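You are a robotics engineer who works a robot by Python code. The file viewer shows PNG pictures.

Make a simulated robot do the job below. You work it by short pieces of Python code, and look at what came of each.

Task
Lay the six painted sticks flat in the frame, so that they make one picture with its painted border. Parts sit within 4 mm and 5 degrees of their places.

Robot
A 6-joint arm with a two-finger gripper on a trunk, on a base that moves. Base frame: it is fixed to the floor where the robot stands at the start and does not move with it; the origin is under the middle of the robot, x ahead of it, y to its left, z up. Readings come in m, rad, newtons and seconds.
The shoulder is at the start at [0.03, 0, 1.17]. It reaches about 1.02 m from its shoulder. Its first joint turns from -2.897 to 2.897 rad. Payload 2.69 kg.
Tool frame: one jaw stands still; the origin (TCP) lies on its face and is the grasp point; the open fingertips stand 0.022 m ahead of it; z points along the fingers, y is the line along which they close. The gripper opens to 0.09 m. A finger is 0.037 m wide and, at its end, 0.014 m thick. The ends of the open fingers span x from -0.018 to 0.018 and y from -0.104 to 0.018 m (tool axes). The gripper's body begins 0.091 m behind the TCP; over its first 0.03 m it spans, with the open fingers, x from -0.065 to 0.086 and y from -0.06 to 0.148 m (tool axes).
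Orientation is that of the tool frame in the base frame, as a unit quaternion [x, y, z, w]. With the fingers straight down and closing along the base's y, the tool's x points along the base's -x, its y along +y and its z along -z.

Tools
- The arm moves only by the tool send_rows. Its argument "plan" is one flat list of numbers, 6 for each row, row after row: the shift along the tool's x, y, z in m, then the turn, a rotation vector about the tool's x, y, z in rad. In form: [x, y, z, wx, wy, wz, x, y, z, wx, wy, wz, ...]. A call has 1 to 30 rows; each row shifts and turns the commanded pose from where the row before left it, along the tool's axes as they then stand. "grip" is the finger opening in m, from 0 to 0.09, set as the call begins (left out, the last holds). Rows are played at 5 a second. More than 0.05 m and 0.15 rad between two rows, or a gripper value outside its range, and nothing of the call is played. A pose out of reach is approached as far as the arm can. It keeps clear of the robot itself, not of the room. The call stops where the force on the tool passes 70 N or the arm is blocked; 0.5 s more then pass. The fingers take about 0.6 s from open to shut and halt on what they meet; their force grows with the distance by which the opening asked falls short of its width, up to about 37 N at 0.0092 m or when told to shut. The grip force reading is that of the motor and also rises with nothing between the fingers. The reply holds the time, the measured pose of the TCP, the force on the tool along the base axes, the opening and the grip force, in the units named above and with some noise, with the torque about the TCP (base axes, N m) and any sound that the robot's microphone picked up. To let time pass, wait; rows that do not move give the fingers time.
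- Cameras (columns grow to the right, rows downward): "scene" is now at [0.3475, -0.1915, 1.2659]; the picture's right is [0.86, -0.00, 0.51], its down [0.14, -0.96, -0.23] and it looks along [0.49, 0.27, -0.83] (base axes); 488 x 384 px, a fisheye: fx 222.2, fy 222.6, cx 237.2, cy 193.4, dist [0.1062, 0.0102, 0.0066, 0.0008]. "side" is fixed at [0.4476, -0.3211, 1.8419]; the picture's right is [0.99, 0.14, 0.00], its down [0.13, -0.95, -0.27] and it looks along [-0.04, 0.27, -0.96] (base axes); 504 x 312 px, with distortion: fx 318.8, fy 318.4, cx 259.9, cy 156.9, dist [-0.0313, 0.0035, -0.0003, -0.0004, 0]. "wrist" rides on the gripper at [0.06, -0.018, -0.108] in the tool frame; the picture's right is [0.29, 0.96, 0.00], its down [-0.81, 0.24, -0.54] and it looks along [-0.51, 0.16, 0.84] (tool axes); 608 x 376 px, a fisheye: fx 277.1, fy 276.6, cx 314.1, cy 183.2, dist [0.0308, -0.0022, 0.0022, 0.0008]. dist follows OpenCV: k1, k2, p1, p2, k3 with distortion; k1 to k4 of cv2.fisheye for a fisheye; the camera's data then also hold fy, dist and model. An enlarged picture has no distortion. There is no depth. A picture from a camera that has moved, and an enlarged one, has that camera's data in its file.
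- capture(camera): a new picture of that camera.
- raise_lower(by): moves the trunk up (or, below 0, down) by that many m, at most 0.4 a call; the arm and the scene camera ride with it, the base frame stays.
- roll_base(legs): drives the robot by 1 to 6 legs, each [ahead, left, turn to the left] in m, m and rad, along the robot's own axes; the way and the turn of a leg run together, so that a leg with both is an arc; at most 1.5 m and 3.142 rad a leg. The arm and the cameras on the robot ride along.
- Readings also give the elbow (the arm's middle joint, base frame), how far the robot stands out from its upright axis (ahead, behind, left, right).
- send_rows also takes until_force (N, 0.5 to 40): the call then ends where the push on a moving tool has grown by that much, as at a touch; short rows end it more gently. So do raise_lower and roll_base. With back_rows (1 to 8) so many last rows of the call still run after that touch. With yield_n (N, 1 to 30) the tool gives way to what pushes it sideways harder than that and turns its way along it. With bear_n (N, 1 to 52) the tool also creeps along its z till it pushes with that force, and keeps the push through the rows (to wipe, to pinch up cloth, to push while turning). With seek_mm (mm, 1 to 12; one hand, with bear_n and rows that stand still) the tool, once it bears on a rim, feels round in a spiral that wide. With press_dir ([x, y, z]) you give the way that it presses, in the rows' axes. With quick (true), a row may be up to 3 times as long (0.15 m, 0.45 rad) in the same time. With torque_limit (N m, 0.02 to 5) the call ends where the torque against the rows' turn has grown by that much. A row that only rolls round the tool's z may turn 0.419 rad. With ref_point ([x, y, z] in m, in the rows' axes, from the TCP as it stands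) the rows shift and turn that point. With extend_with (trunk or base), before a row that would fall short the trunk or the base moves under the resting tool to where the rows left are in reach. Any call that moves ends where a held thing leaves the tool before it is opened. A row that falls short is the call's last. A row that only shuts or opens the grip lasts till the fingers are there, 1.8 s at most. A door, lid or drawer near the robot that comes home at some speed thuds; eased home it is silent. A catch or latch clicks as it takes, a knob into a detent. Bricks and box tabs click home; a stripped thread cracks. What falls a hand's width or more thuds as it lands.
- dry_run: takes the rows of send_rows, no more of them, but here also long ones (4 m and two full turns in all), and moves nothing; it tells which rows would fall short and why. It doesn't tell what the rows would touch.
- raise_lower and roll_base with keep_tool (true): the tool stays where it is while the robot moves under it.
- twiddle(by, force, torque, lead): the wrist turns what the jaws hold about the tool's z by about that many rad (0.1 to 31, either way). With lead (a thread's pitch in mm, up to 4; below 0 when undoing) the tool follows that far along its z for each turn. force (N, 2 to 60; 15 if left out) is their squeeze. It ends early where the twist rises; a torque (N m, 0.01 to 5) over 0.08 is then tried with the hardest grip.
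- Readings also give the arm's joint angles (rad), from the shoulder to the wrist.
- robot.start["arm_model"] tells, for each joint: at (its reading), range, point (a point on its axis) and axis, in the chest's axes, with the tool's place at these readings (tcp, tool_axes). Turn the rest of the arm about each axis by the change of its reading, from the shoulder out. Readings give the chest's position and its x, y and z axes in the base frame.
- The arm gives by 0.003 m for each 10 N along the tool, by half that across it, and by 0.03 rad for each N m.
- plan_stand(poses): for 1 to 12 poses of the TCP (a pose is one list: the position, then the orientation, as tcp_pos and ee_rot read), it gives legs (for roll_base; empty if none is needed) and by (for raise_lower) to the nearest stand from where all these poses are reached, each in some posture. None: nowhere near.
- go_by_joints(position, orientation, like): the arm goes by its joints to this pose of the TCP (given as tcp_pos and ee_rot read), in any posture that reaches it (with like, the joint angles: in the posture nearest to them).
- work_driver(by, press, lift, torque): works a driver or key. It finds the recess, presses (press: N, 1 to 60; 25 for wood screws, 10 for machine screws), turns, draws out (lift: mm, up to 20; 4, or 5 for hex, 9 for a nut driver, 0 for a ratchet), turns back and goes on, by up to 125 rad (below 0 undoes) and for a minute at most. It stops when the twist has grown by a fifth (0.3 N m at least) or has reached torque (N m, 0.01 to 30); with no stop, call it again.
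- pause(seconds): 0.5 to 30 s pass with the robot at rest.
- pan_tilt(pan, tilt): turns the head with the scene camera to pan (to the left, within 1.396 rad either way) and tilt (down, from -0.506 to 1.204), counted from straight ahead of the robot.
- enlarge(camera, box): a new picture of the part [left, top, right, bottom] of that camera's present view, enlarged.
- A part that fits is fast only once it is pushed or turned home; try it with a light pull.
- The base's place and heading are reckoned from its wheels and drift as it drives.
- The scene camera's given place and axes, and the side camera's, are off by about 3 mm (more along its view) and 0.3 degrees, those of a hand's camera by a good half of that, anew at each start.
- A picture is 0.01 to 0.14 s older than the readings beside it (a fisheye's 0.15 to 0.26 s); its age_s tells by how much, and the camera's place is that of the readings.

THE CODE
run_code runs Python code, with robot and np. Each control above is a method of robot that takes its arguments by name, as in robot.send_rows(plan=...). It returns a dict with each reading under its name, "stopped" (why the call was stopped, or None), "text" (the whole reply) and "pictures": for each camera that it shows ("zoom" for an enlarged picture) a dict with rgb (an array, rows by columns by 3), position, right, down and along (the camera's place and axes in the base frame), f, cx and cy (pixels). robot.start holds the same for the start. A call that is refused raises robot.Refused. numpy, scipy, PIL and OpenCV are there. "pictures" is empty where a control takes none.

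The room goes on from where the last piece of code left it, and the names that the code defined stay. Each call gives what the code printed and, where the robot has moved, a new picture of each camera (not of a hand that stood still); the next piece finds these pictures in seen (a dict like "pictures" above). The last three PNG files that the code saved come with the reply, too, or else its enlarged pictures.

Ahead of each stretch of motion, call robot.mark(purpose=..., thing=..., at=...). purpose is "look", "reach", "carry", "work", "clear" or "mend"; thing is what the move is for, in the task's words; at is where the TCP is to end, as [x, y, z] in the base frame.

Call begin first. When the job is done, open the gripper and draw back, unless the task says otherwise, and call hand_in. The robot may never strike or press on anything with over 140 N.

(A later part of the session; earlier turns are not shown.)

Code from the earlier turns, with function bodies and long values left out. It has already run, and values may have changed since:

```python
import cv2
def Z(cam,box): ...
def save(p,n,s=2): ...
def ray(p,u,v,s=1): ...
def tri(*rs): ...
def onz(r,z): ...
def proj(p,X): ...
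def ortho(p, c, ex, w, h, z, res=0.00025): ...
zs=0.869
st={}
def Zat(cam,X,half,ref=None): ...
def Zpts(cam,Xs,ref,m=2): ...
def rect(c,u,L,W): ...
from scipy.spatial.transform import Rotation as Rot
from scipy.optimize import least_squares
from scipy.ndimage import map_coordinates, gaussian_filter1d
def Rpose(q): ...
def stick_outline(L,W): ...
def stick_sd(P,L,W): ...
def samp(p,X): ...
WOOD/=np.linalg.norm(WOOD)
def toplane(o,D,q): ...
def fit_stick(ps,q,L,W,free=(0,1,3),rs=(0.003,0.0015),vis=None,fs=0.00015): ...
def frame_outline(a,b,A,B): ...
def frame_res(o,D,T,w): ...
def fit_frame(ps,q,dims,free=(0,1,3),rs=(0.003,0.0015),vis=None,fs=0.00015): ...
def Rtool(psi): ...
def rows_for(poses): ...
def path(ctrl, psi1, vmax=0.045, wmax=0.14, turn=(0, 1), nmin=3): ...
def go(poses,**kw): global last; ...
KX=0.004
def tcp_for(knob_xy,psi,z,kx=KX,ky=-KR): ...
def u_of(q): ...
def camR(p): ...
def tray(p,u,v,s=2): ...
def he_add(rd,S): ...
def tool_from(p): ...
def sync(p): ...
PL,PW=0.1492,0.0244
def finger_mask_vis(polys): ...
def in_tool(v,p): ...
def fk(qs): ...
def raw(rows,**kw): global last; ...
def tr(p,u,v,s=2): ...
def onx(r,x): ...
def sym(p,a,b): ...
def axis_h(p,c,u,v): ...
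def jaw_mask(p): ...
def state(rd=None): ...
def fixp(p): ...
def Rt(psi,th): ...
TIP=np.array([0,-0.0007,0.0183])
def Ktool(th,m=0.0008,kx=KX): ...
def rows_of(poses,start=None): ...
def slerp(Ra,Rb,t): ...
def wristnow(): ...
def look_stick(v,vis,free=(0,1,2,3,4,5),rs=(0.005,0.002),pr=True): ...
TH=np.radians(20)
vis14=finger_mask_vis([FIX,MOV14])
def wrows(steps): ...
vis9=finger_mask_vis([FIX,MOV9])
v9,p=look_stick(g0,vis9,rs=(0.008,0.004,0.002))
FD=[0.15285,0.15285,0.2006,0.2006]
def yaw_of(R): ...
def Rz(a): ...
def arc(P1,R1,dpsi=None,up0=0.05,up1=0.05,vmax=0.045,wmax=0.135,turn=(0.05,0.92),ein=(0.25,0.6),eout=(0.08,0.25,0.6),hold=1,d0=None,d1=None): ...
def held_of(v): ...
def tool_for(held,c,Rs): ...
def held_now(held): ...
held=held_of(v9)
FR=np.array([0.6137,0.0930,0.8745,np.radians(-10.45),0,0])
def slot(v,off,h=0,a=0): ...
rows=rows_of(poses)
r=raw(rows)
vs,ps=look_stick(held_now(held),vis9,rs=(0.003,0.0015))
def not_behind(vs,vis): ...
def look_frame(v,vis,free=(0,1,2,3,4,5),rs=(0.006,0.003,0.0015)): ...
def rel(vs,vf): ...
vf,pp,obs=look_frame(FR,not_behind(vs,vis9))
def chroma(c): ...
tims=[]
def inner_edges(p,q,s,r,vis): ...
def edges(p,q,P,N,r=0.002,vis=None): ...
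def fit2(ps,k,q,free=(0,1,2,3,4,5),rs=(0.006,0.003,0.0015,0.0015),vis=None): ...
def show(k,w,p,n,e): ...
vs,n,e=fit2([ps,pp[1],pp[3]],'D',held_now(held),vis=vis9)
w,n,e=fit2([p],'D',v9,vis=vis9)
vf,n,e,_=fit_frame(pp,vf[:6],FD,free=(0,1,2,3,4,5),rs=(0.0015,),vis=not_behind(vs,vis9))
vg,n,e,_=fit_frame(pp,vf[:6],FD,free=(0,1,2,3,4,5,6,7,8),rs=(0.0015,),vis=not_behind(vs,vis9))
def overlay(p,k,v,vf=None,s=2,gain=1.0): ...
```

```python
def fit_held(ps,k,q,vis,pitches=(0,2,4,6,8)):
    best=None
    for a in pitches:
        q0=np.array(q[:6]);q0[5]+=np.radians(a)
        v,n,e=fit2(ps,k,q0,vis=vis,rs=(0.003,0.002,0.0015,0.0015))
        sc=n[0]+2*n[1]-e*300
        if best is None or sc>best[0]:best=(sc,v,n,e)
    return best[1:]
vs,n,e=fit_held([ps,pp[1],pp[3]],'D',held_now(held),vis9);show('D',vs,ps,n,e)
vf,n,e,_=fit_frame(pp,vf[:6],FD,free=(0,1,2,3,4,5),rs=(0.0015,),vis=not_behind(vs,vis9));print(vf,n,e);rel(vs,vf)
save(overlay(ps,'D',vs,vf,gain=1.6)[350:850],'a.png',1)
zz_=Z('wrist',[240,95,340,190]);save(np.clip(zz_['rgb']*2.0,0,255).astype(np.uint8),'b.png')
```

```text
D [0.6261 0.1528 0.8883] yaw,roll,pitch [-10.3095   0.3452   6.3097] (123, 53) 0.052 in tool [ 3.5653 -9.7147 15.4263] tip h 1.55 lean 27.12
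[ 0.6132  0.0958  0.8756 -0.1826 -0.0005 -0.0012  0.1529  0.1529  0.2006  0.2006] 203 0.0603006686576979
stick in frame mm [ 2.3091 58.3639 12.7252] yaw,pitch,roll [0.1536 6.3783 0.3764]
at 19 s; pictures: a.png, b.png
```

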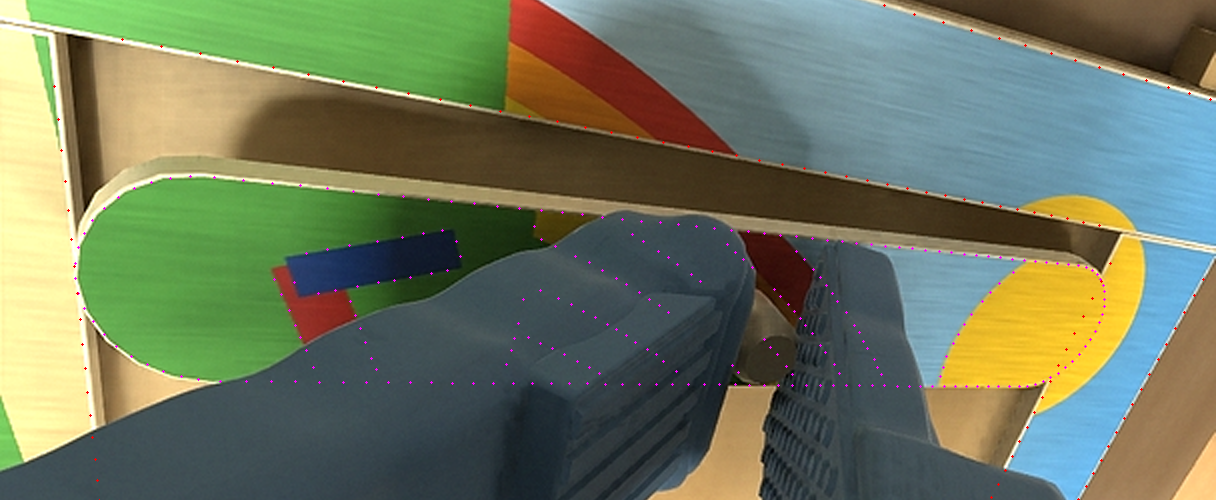

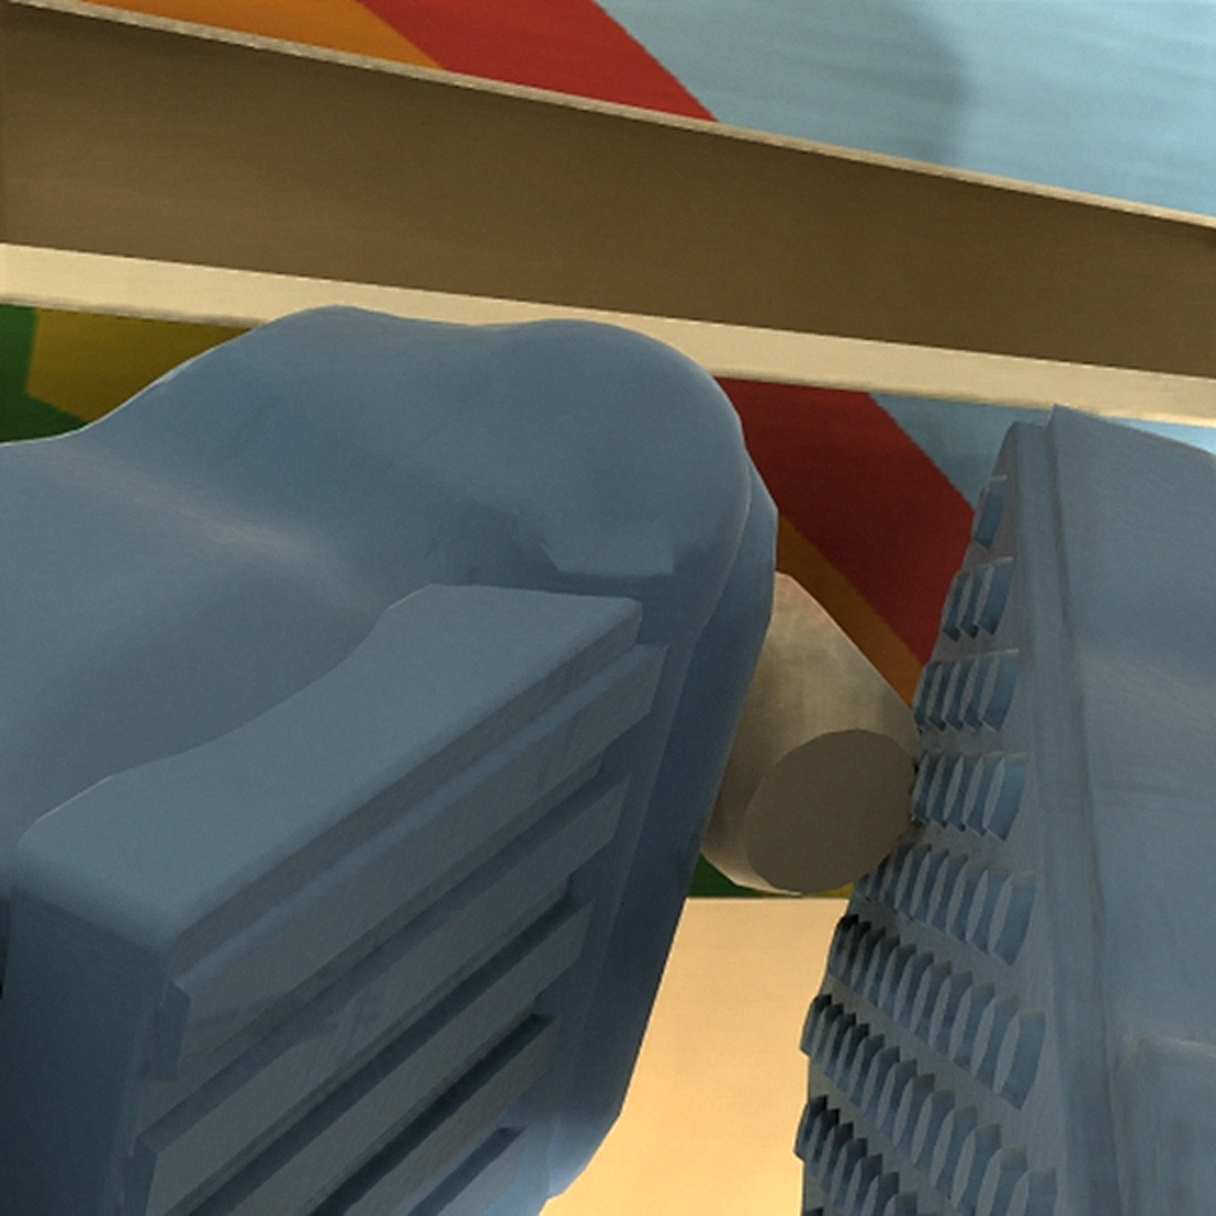

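```python
def Ry(a): return Rot.from_rotvec([0,a,0]).as_matrix()
def move_held(vs,c1,Rs1,ts=(0.3,0.75,1,1),tz=None,**kw):
    hd=held_of(vs);Rs0=Rpose(vs[:6]);poses=[]
    for i,t in enumerate(ts):
        c=vs[:3]+(c1-vs[:3])*t
        if tz is not None:c[2]=vs[2]+(c1[2]-vs[2])*tz[i]
        poses.append(tool_for(hd,c,slerp(Rs0,Rs1,t)))
    raw(rows_of(poses),**kw);return held_now(hd)
def look_both(k,q,vf,vis=None,pitches=(-2,0,2,4),rsf=(0.005,0.003,0.0015)):
    vis=vis or vis9
    S=wristnow();ps=fixp(Zpts('wrist',rect(q[:3],u_of(q),0.162,0.03),S));pp=[]
    for a in(-1,1):
        for b in(-1,1): pp.append(fixp(Zpts('wrist',rect(slot(vf,b*0.05,0,a*0.05),u_of(vf),0.108,0.108),S,0)))
    pe=[fixp(Zpts('wrist',rect(q[:3]+a*0.05*u_of(q),u_of(q),0.075,0.04),S)) for a in(-1,1)]
    vs,n,e=fit_held([ps]+pe,k,q,vis,pitches);show(k,vs,ps,n,e)
    nb=not_behind(vs,vis)
    w,n,e,_=fit_frame(pp,vf[:6],FD,free=(0,1,2,3),rs=rsf[:1],vis=nb)
    w,n,e,_=fit_frame(pp+pe,w[:6],FD,free=(0,1,2,3,4,5),rs=rsf[1:],vis=nb)
    print('frame',w[:3],np.degrees(w[3:6]),n,round(e,3));rel(vs,w)
    save(overlay(ps,k,vs,w,gain=1.5)[300:900],'a.png',1)
    save(np.clip(np.hstack([p['rgb'] for p in pe])*1.4,0,255).astype(np.uint8),'b.png',1)
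    return vs,w
q=move_held(vs,slot(vf,0.062,0.0062),Rpose(vf[:6])@Ry(np.radians(-1.5)),tz=(0.15,0.6,1,1))
vs,vf=look_both('D',q,vf)
```

```text
stopped None tcp [0.6275, 0.1495, 0.9033] fk [ 0.623   0.1496 -0.262 ] F [0.5, -1.1, -0.3] T [0.02, 0.0, 0.01] gap 0.0076 7.0
D [0.6255 0.1535 0.8852] yaw,roll,pitch [-10.3167   0.4382   3.2773] (118, 52) 0.058 in tool [ 3.5239 -9.7175 15.4711] tip h 1.58 lean 27.05
frame [0.6128 0.0952 0.8739] [-10.5552   0.0447  -0.1612] 273 0.052
stick in frame mm [ 1.8574 59.6425 11.2607] yaw,pitch,roll [0.2358 3.4386 0.3941]
at 20 s; pictures: scene, wrist, side, a.png, b.png
```

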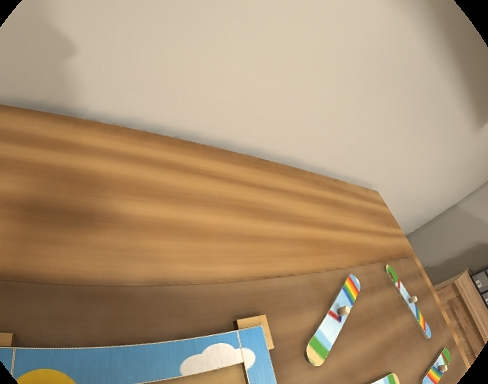

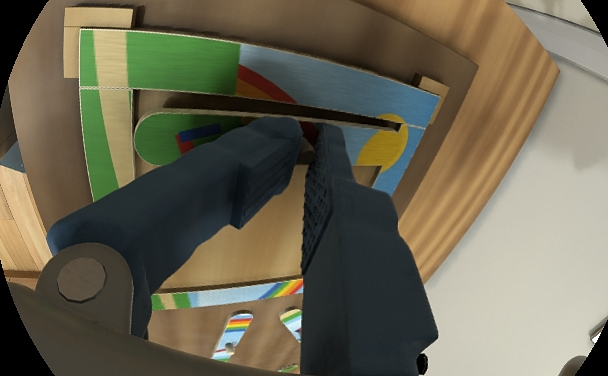

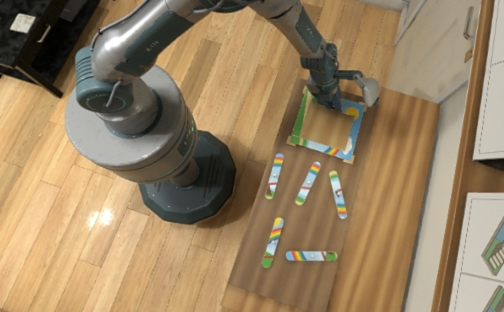

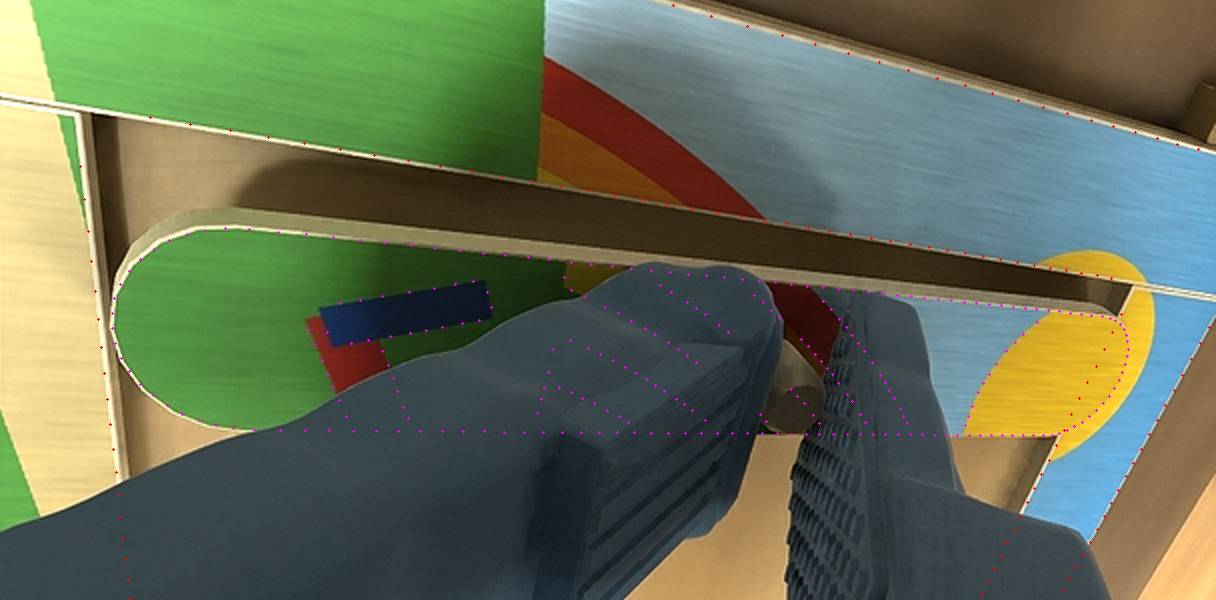

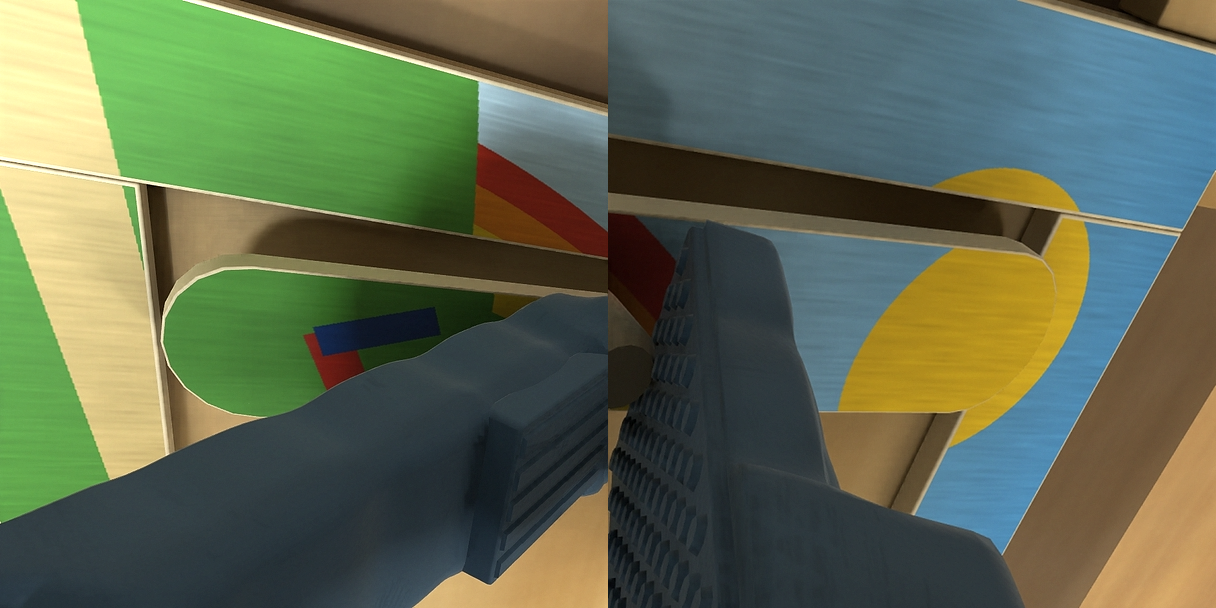

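```python
print(last['text'])
print(seen['wrist']['position'],seen['wrist']['along'],wristnow()['wrist']['position'])
print(r['text'])
```

```text
clock: 20.1
tcp_pos: [0.6275, 0.1495, 0.9033]
ee_rot: [0.752, 0.626, 0.132, 0.157]
ft_force: [0.5, -1.1, -0.3]
torque: [0.02, 0.0, 0.01]
finger_gap: 0.0076
finger_force: 7.0
joint angles: [-0.319, 0.771, 0.0, 1.868, -0.979, 0.232, 3.002]
elbow: [0.326, 0.1019, 1.4321]
out of reach, approached as far as the arm can: row 2 (row 2: joint 6 at its end (1 is at the shoulder); short by 0.004 m and 0.052 rad)
joints allow a turn about the tool's z of: [0.0, -5.934]
trunk travel left (down, up): [-0.239, 0.301]
robot x, y, heading: [0.0035, 0.001, 0.0]
stands out: [0.738, 0.27, 0.27, 0.27]
chest position: [0.0032, 0.0012, 1.1697]
chest axes: [[1.0, 0.0, -0.0033], [0.0, 1.0, -0.001], [0.0033, 0.001, 1.0]]
head pan, tilt: [-0.534, -0.269]
[0.5788 0.2197 0.9969] [ 0.3808 -0.5908 -0.7113] [0.5794 0.2187 0.9956]
clock: 19.2
tcp_pos: [0.629, 0.1486, 0.9062]
ee_rot: [0.756, 0.629, 0.117, 0.139]
ft_force: [-0.7, -0.8, 0.0]
torque: [0.0, -0.03, 0.04]
finger_gap: 0.0076
finger_force: 7.5
joint angles: [-0.305, 0.775, 0.0, 1.833, -0.681, 0.264, 2.693]
elbow: [0.3286, 0.0948, 1.4328]
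joints allow a turn about the tool's z of: [0.349, -5.585]
trunk travel left (down, up): [-0.239, 0.301]
robot x, y, heading: [0.0035, 0.001, 0.0]
stands out: [0.746, 0.27, 0.27, 0.27]
chest position: [0.0033, 0.0011, 1.1697]
chest axes: [[1.0, 0.0, -0.0034], [0.0, 1.0, -0.0009], [0.0034, 0.0009, 1.0]]
head pan, tilt: [-0.534, -0.269]
at 20 s; pictures: none, as the robot has not moved
```

```python
def ik(P,R,dz,q0):
    C=np.array(last['chest position'])+[0,0,dz];ids=[0,1,3,4,5,6]
    def f(x):
        q=np.zeros(7);q[ids]=x;p,Rr=fk(q);return np.r_[p+C-P,0.3*Rot.from_matrix(Rr.T@R).as_rotvec()]
    s=least_squares(f,np.array(q0)[ids]);return np.round(s.x,2)
for dz in(0,-0.15,-0.2):
    print('dz',dz)
    for i,k in enumerate('DEFABC'):
        fl=np.pi if k=='F' else 0
        q=st[k]['qt'];ps_=q[3]+fl;R=Rt(ps_,TH);P=q[:3]-R@Ktool(TH);a=-np.arctan2(P[1],P[0])
        j1=ik(P,R,dz,[a,.5,0,1.9,0,.7,np.pi/2-ps_-a])
        th=np.radians(27);ps_=vf[3]+fl;R=Rt(ps_,th);P=slot(vf,0.0633-0.0253*i)-R@Ktool(th);a=-np.arctan2(P[1],P[0])
        print(k,j1,ik(P,R,dz,[a,.5,0,1.9,0,.7,np.pi/2-ps_-a]))
```

```text
dz 0
D [ 0.76  0.81  1.84  0.42  0.75 -0.98] [-0.33  0.81  1.89 -1.43  0.23  3.46]
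E [ 0.71  0.9   1.63  0.4   0.84 -0.85] [-0.29  0.79  1.93  1.57 -0.21  0.43]
F [0.6  0.92 1.57 0.56 0.45 0.35] [-0.13  1.11  1.16  0.15  1.32 -1.33]
A [ 0.41  0.73  2.06  0.67  0.56 -0.89] [-0.2   0.77  1.99  1.23 -0.18  0.69]
B [ 0.35  0.84  1.77  0.61  0.64 -0.54] [-0.15  0.76  2.02  1.05 -0.17  0.83]
C [ 0.11  0.93  1.55 -0.59  0.6   3.2 ] [-0.1   0.75  2.05  0.86 -0.17  0.97]
dz -0.15
D [ 0.76  0.54  1.83  0.33  1.02 -0.84] [-0.33  0.52  1.88 -0.62  0.39  2.63]
E [ 0.71  0.65  1.62  0.34  1.09 -0.73] [-0.29  0.5   1.92 -0.62  0.36  2.59]
F [0.6  0.68 1.56 0.38 0.68 0.56] [-0.13  0.9   1.15  0.14  1.54 -1.29]
A [ 0.41  0.42  2.04  0.46  0.84 -0.62] [-0.2   0.46  1.99 -0.6   0.3   2.5 ]
B [ 0.35  0.58  1.76  0.46  0.88 -0.34] [-0.15  0.45  2.02 -0.58  0.27  2.43]
C [ 0.11  0.7   1.53 -0.44  0.82  3.01] [-0.1   0.43  2.04 -0.54  0.25  2.35]
dz -0.2
D [ 0.76  0.47  1.79  0.31  1.12 -0.8 ] [-0.33  0.45  1.84 -0.5   0.49  2.49]
E [ 0.71  0.59  1.58  0.32  1.18 -0.69] [-0.29  0.42  1.88 -0.48  0.46  2.44]
F [0.6  0.62 1.52 0.34 0.77 0.61] [-0.13  0.85  1.11  0.14  1.63 -1.28]
A [ 0.41  0.33  2.01  0.42  0.95 -0.56] [-0.2   0.38  1.95 -0.44  0.4   2.32]
B [ 0.35  0.51  1.72  0.43  0.97 -0.28] [-0.15  0.36  1.98 -0.41  0.38  2.25]
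C [ 0.11  0.63  1.49 -0.41  0.91  2.95] [-0.1   0.35  2.   -0.37  0.36  2.17]
at 20 s; pictures: none, as the robot has not moved
```

```python
hd=held_of(vs)
last=robot.raise_lower(by=-0.2,keep_tool=True);print(last['text'])
vs,vf=look_both('D',held_now(hd),vf)
```

```text
clock: 23.7
tcp_pos: [0.6274, 0.149, 0.9032]
ee_rot: [0.752, 0.626, 0.133, 0.157]
ft_force: [-0.1, -0.1, -0.3]
torque: [0.02, 0.0, 0.01]
finger_gap: 0.0076
finger_force: 7.3
joint angles: [-0.318, 0.435, 0.0, 1.798, -0.361, 0.567, 2.344]
elbow: [0.2254, 0.0651, 1.3241]
trunk travel left (down, up): [-0.039, 0.501]
robot x, y, heading: [0.0035, 0.001, 0.0]
stands out: [0.738, 0.27, 0.27, 0.27]
chest position: [0.0031, 0.0013, 0.971]
chest axes: [[1.0, 0.0, -0.003], [0.0, 1.0, -0.0008], [0.003, 0.0008, 1.0]]
head pan, tilt: [-0.534, -0.269]
D [0.6254 0.153  0.8852] yaw,roll,pitch [-10.3911   0.4366   3.3924] (119, 50) 0.05 in tool [ 3.5214 -9.6973 15.4351] tip h 1.55 lean 27.14
frame [0.6132 0.0953 0.8733] [-10.549    0.0804  -0.0825] 271 0.057
stick in frame mm [ 1.4781 58.9481 11.7898] yaw,pitch,roll [0.153  3.4751 0.3562]
at 24 s; pictures: scene, wrist, side, a.png, b.png
```

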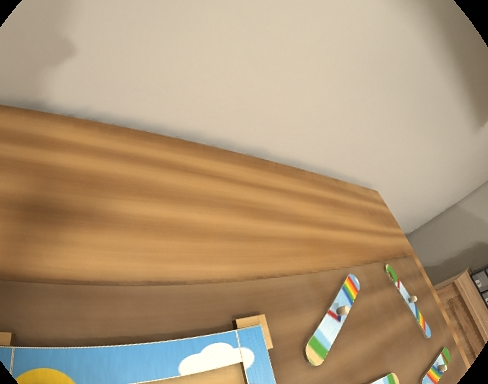

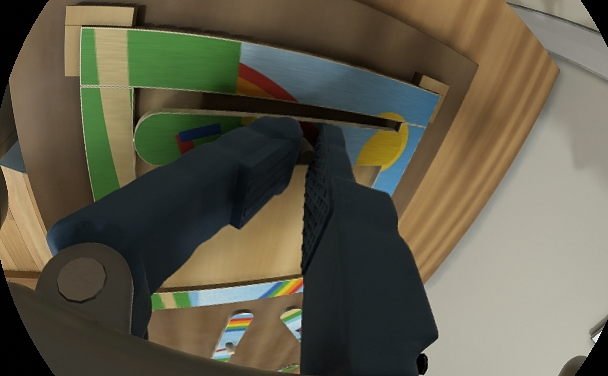

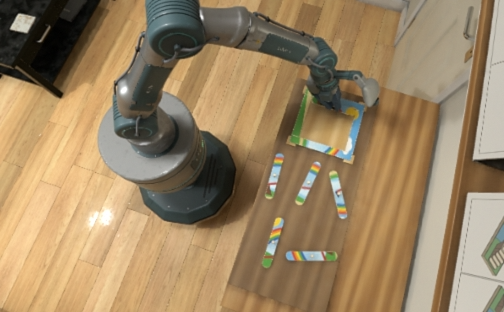

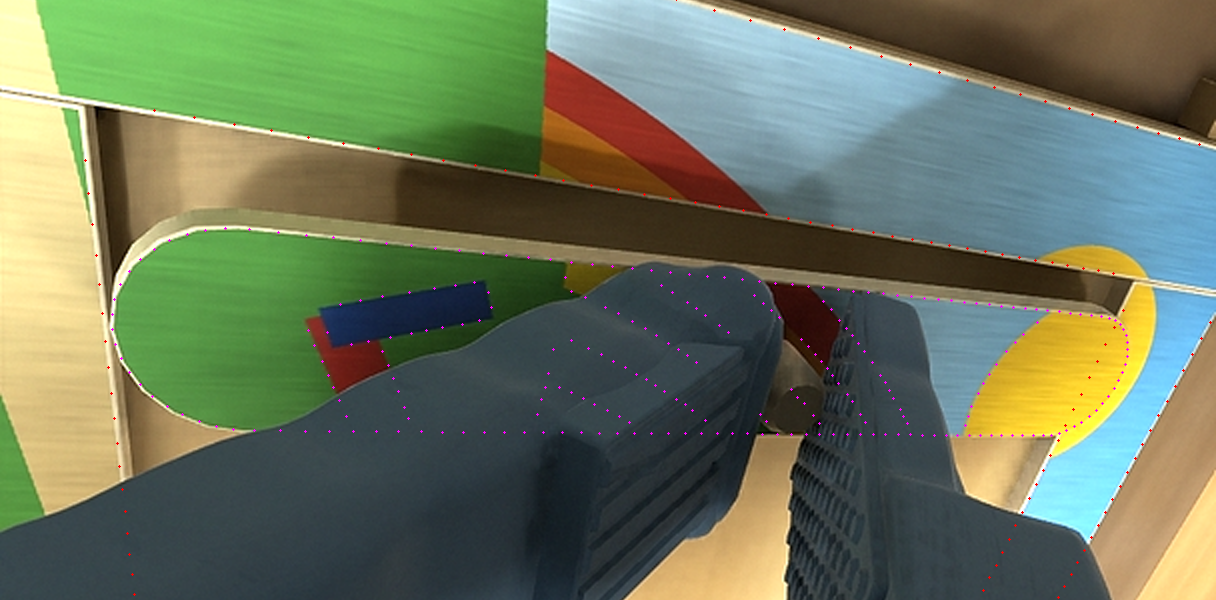

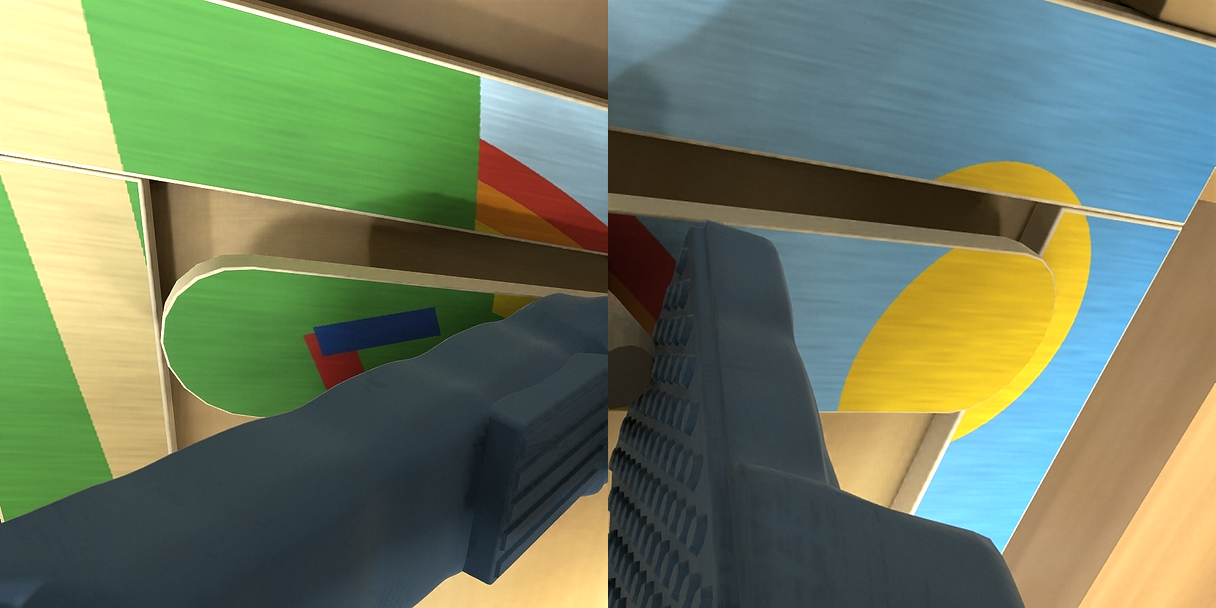

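```python
q=move_held(vs,slot(vf,0.0622,0.0055),Rpose(vf[:6]),tz=(0.15,0.6,1,1))
vs,vf=look_both('D',q,vf)
```

```text
stopped None tcp [0.6244, 0.1527, 0.8985] fk [ 0.6207  0.154  -0.069 ] F [0.1, -1.0, 0.4] T [-0.01, 0.01, -0.02] gap 0.0076 7.0
D [0.6235 0.1564 0.8803] yaw,roll,pitch [-10.4501   0.1607  -0.2036] (126, 50) 0.059 in tool [ 3.4962 -9.7289 15.464 ] tip h 1.58 lean 27.06
frame [0.6126 0.0952 0.8746] [-10.4187   0.0207  -0.1676] 264 0.068
stick in frame mm [-0.3116 62.1172  5.6201] yaw,pitch,roll [-0.0314 -0.036   0.1399]
at 25 s; pictures: scene, wrist, side, a.png, b.png
```

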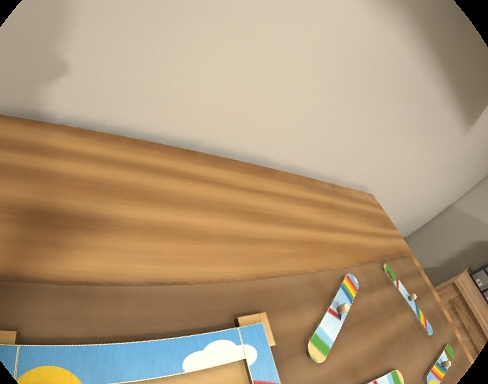

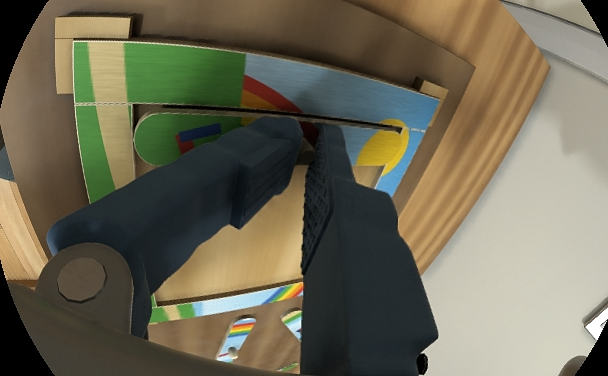

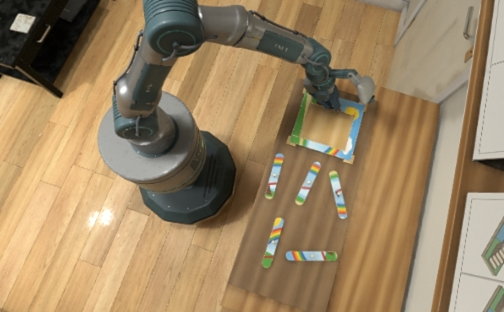

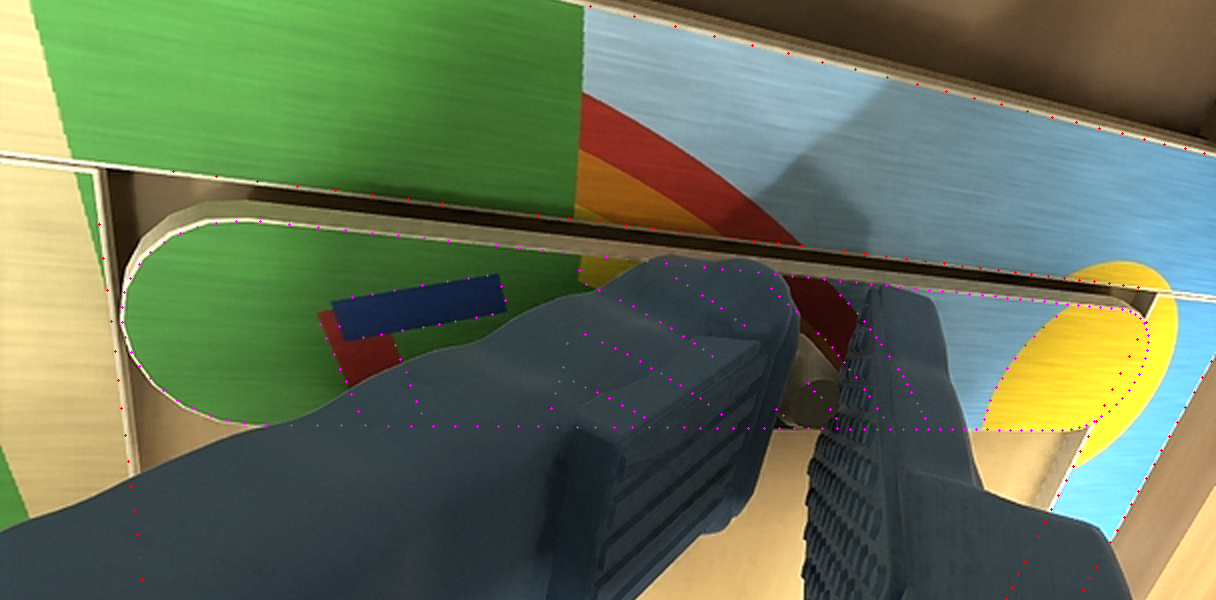

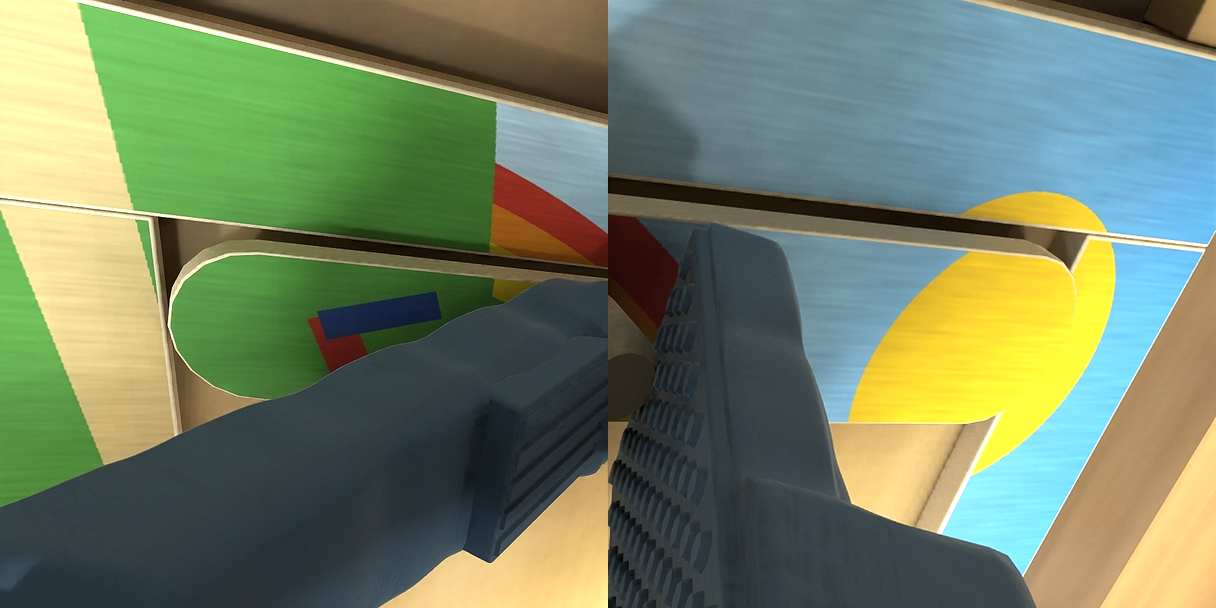

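```python
def frows(steps,v=None):
    Rf=Rz((vf if v is None else v)[3]);return wrows([Rf@np.array(s)/1000 for s in steps])
hd=held_of(vs)
raw(frows([(0.3,0.2,-1.2),(0,0,-1.6),(0,0.5,-1.2),(0,0.6,-0.8),(0,0.3,-0.6),(0,0,-0.6),(0,0,-0.5)]),until_force=2.0)
vs,vf=look_both('D',held_now(hd),vf)
```

```text
stopped stopped in row 7: the force on the tool changed by as much as was asked; the commanded pose now lies on the row's line, as far along as the tool got tcp [0.6269, 0.1537, 0.8928] fk [ 0.621   0.1552 -0.0754] F [-0.6, -1.5, 1.3] T [0.0, 0.0, 0.02] gap 0.0076 6.9
D [0.6261 0.1572 0.8745] yaw,roll,pitch [-10.598   -0.2176  -0.0592] (150, 48) 0.051 in tool [ 3.4415 -9.7809 15.5001] tip h 1.72 lean 27.55
frame [0.614  0.095  0.8745] [-10.5602   0.0117  -0.14  ] 300 0.067
stick in frame mm [ 0.4327 63.407   0.0209] yaw,pitch,roll [-0.0378  0.0808 -0.2294]
at 27 s; pictures: scene, wrist, side, a.png, b.png
```

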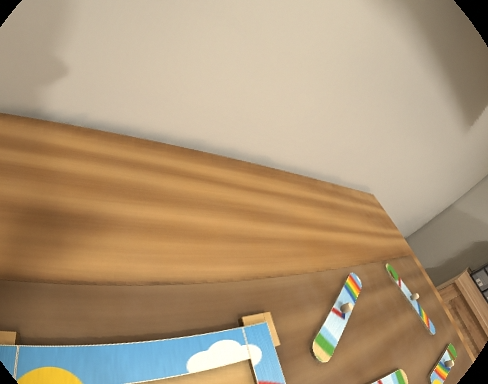

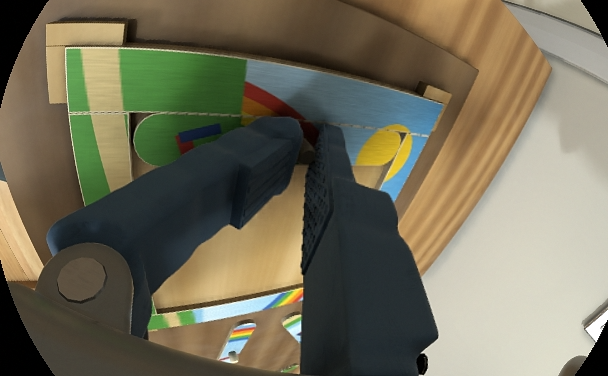

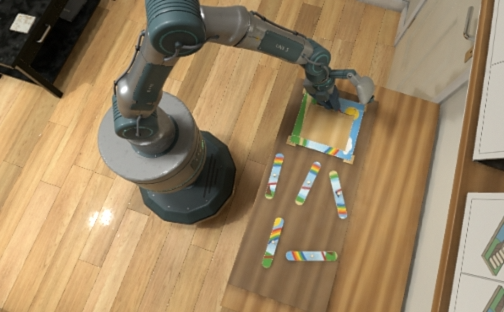

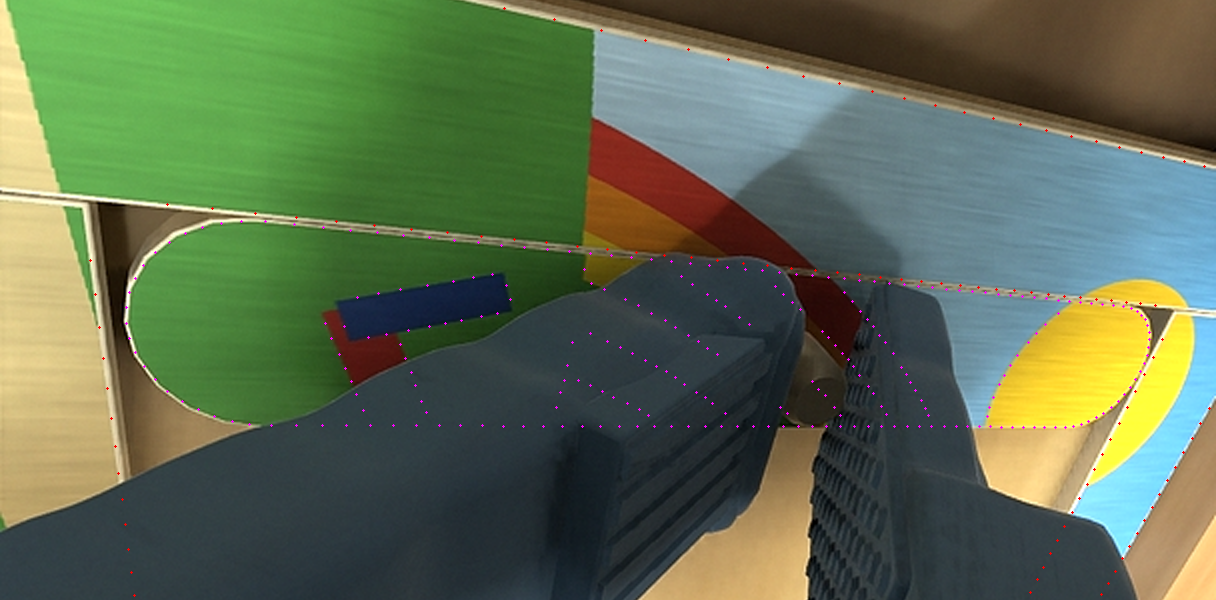

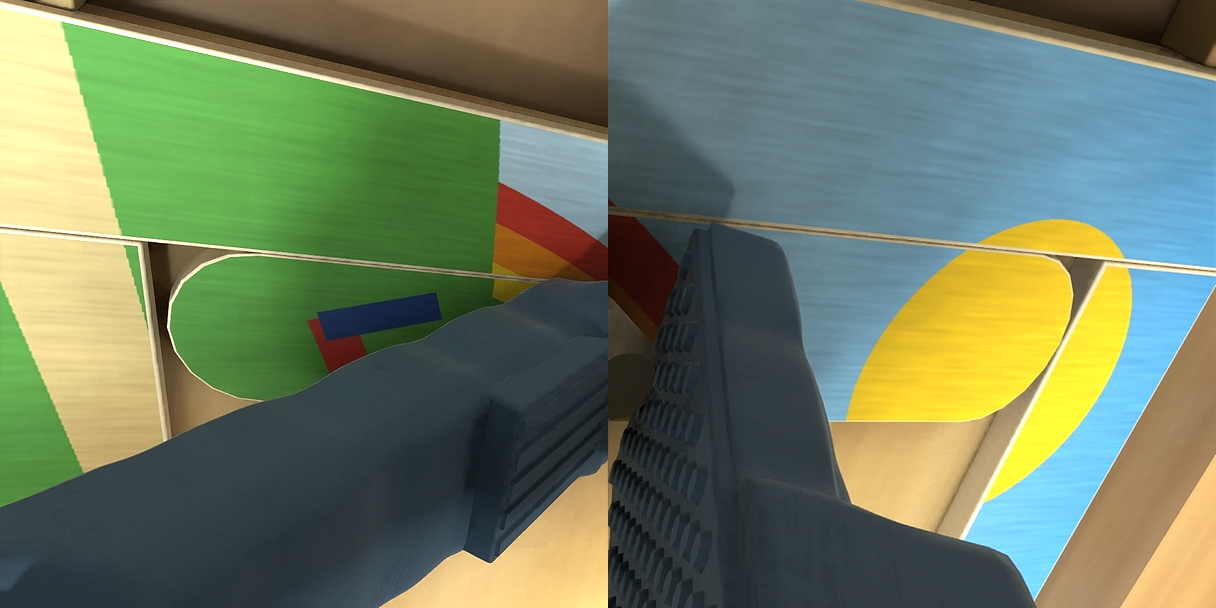

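```python
def release(k,name):
    global vs,vf
    P,R=state()
    robot.mark(purpose='clear',thing=name,at=[float(x) for x in P+[0,0,0.02]])
    raw(frows([(0,0,0.6),(0,0,1.2),(0,0,1.7),(0.3,0,3),(0.3,0,6),(0,0,5.5),(0,0,2)]),grip=0.014)
    vs,vf=look_both(k,vs,vf,vis=vis14,pitches=(0,))
release('D','painted stick with the sun (first from the left)')
```

```text
stopped None tcp [0.6268, 0.1547, 0.9108] fk [ 0.622   0.1551 -0.056 ] F [-0.1, -0.5, -1.1] T [-0.02, 0.0, -0.01] gap 0.0136 0.0
D [0.6235 0.1587 0.8741] yaw,roll,pitch [-10.6433   0.1515   0.0623] (188, 92) 0.05 in tool [  3.5601 -20.4883  30.641 ] tip h 20.1 lean 27.57
frame [0.6117 0.0965 0.8741] [-10.594    0.0542  -0.0379] 301 0.058
stick in frame mm [ 0.1417 63.3115 -0.0635] yaw,pitch,roll [-0.0494  0.1001  0.0973]
at 29 s; pictures: scene, wrist, side, a.png, b.png
```

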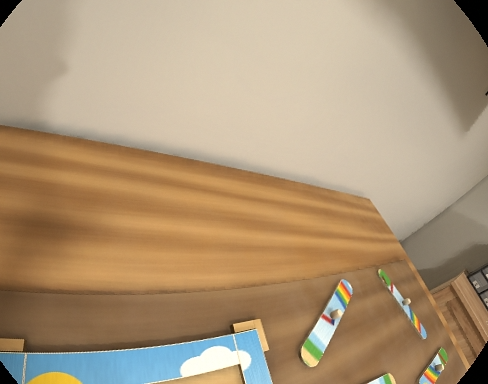

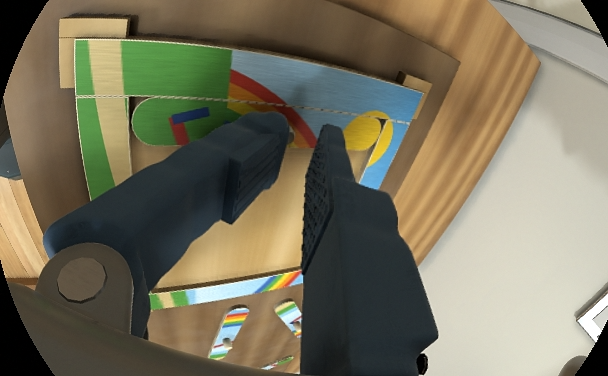

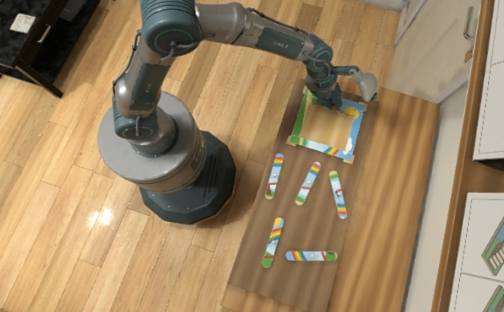

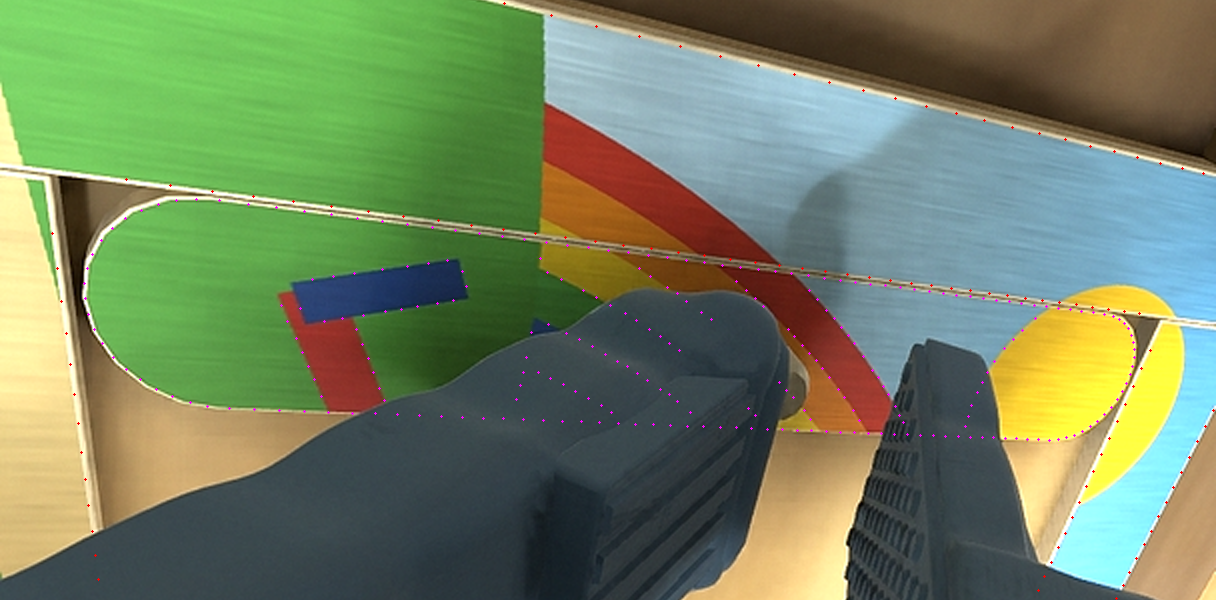

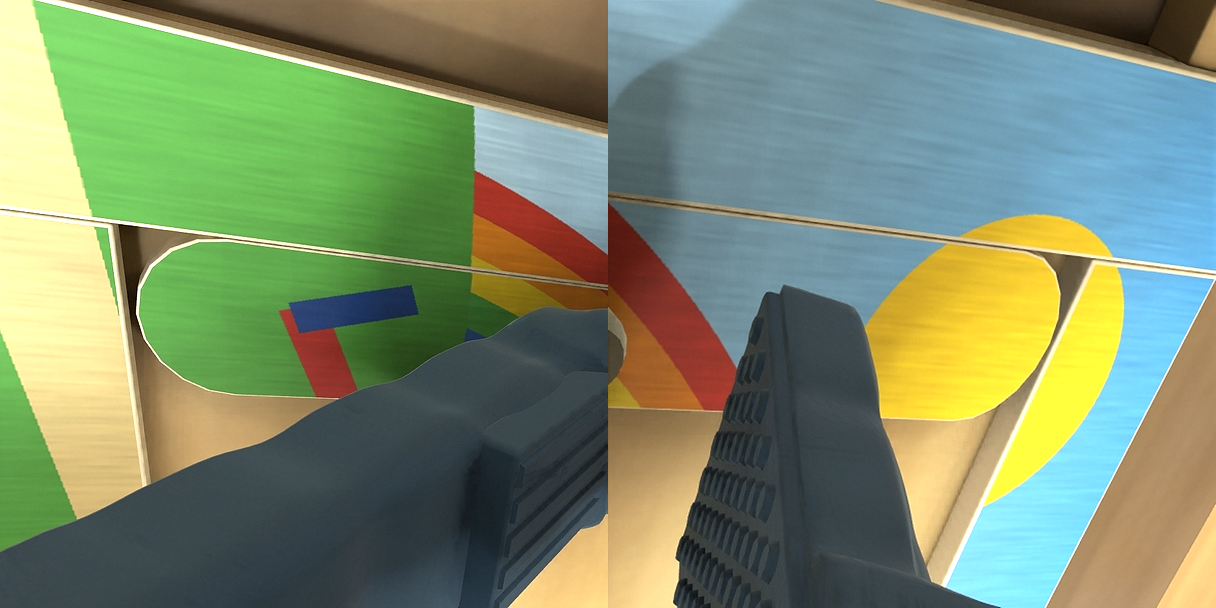

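```python
NAMES={'E':'painted stick with the rim of the sun (second from the left)','F':'painted stick with the left of the seesaw stand (third)','A':'painted stick with the seesaw stand (fourth)','B':'painted stick with the top of the rainbow (fifth)','C':'painted stick with the upper seat (sixth)'}
placed={'D':63.35};FR=np.r_[0.6128,0.0955,0.8744,np.radians(-10.53),0,0]
def look_one(k,q,vis,free=(0,1,2,3,4,5),rs=(0.006,0.004,0.002,0.0015,0.0015)):
    S=wristnow();ps=fixp(Zpts('wrist',rect(q[:3],u_of(q),0.165,0.035),S))
    pe=[fixp(Zpts('wrist',rect(q[:3]+a*0.05*u_of(q),u_of(q),0.075,0.04),S)) for a in(-1,1)]
    w,n,e=fit2([ps]+pe,k,q,free=(0,1,2,3),rs=rs[:-1],vis=vis)
    w,n,e=fit2([ps]+pe,k,w,free=free,rs=(0.0015,)*3,vis=vis);show(k,w,ps,n,e)
    save(overlay(ps,k,w,None,gain=1.3)[300:900],'a.png',1)
    return w
def reach(k,flip=False,dpsi=None,h=0.012):
    q=np.r_[st[k]['guess'],0,0];R=Rt(q[3]+(np.pi if flip else 0),TH);P=q[:3]-R@Ktool(TH,kx=-KX if flip else KX)
    rows=rows_of(arc(P+[0,0,h],R,dpsi,up0=0.03,up1=0.04))
    t=robot.dry_run(plan=[float(x) for x in rows.ravel()])['text'];print(len(rows),t)
    if 'every row is in reach' not in t:return None
    robot.mark(purpose='reach',thing=NAMES[k],at=[float(x) for x in P])
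    raw(rows,grip=0.014);print(last['joint angles'])
    return look_one(k,q,vis14)
for k in 'EFABC':
    w,n,e=fit2([st[k]['si0']],k,np.r_[st[k]['qsi0'][:4],0,0],free=(0,1,3),rs=(0.004,0.003,0.002));st[k]['guess']=w[:4]+[0,0.001,0.0003,np.radians(-0.1)];print(k,w[:3],np.degrees(w[3]),n,e)
v=reach('E')
```

```text
E [ 0.4842 -0.3042  0.869 ] 79.93093097254643 (139, 114) 0.124
F [ 0.6013 -0.3278  0.869 ] -172.65715858903906 (126, 109) 0.097
A [ 0.463  -0.1043  0.869 ] 82.58955212958911 (115, 115) 0.161
B [ 0.5697 -0.1128  0.869 ] 70.80703099155615 (124, 104) 0.15
C [ 0.6644 -0.1351  0.869 ] -72.4199462277037 (120, 107) 0.154
18 every row is in reach
stopped None tcp [0.4883, -0.2989, 0.8984] fk [ 0.4855 -0.2962 -0.0685] F [0.1, 0.2, 0.4] T [0.01, -0.02, 0.01] gap 0.0136 0.0
[0.707, 0.553, 0.0, 1.595, 0.325, 1.194, -0.681]
E [ 0.4831 -0.3026  0.8693] yaw,roll,pitch [79.7083 -0.1517  0.0799] (186, 106) 0.049 in tool [  4.5098 -14.3423  25.7884] tip h 11.73 lean 20.17
at 34 s; pictures: scene, wrist, side, a.png
```

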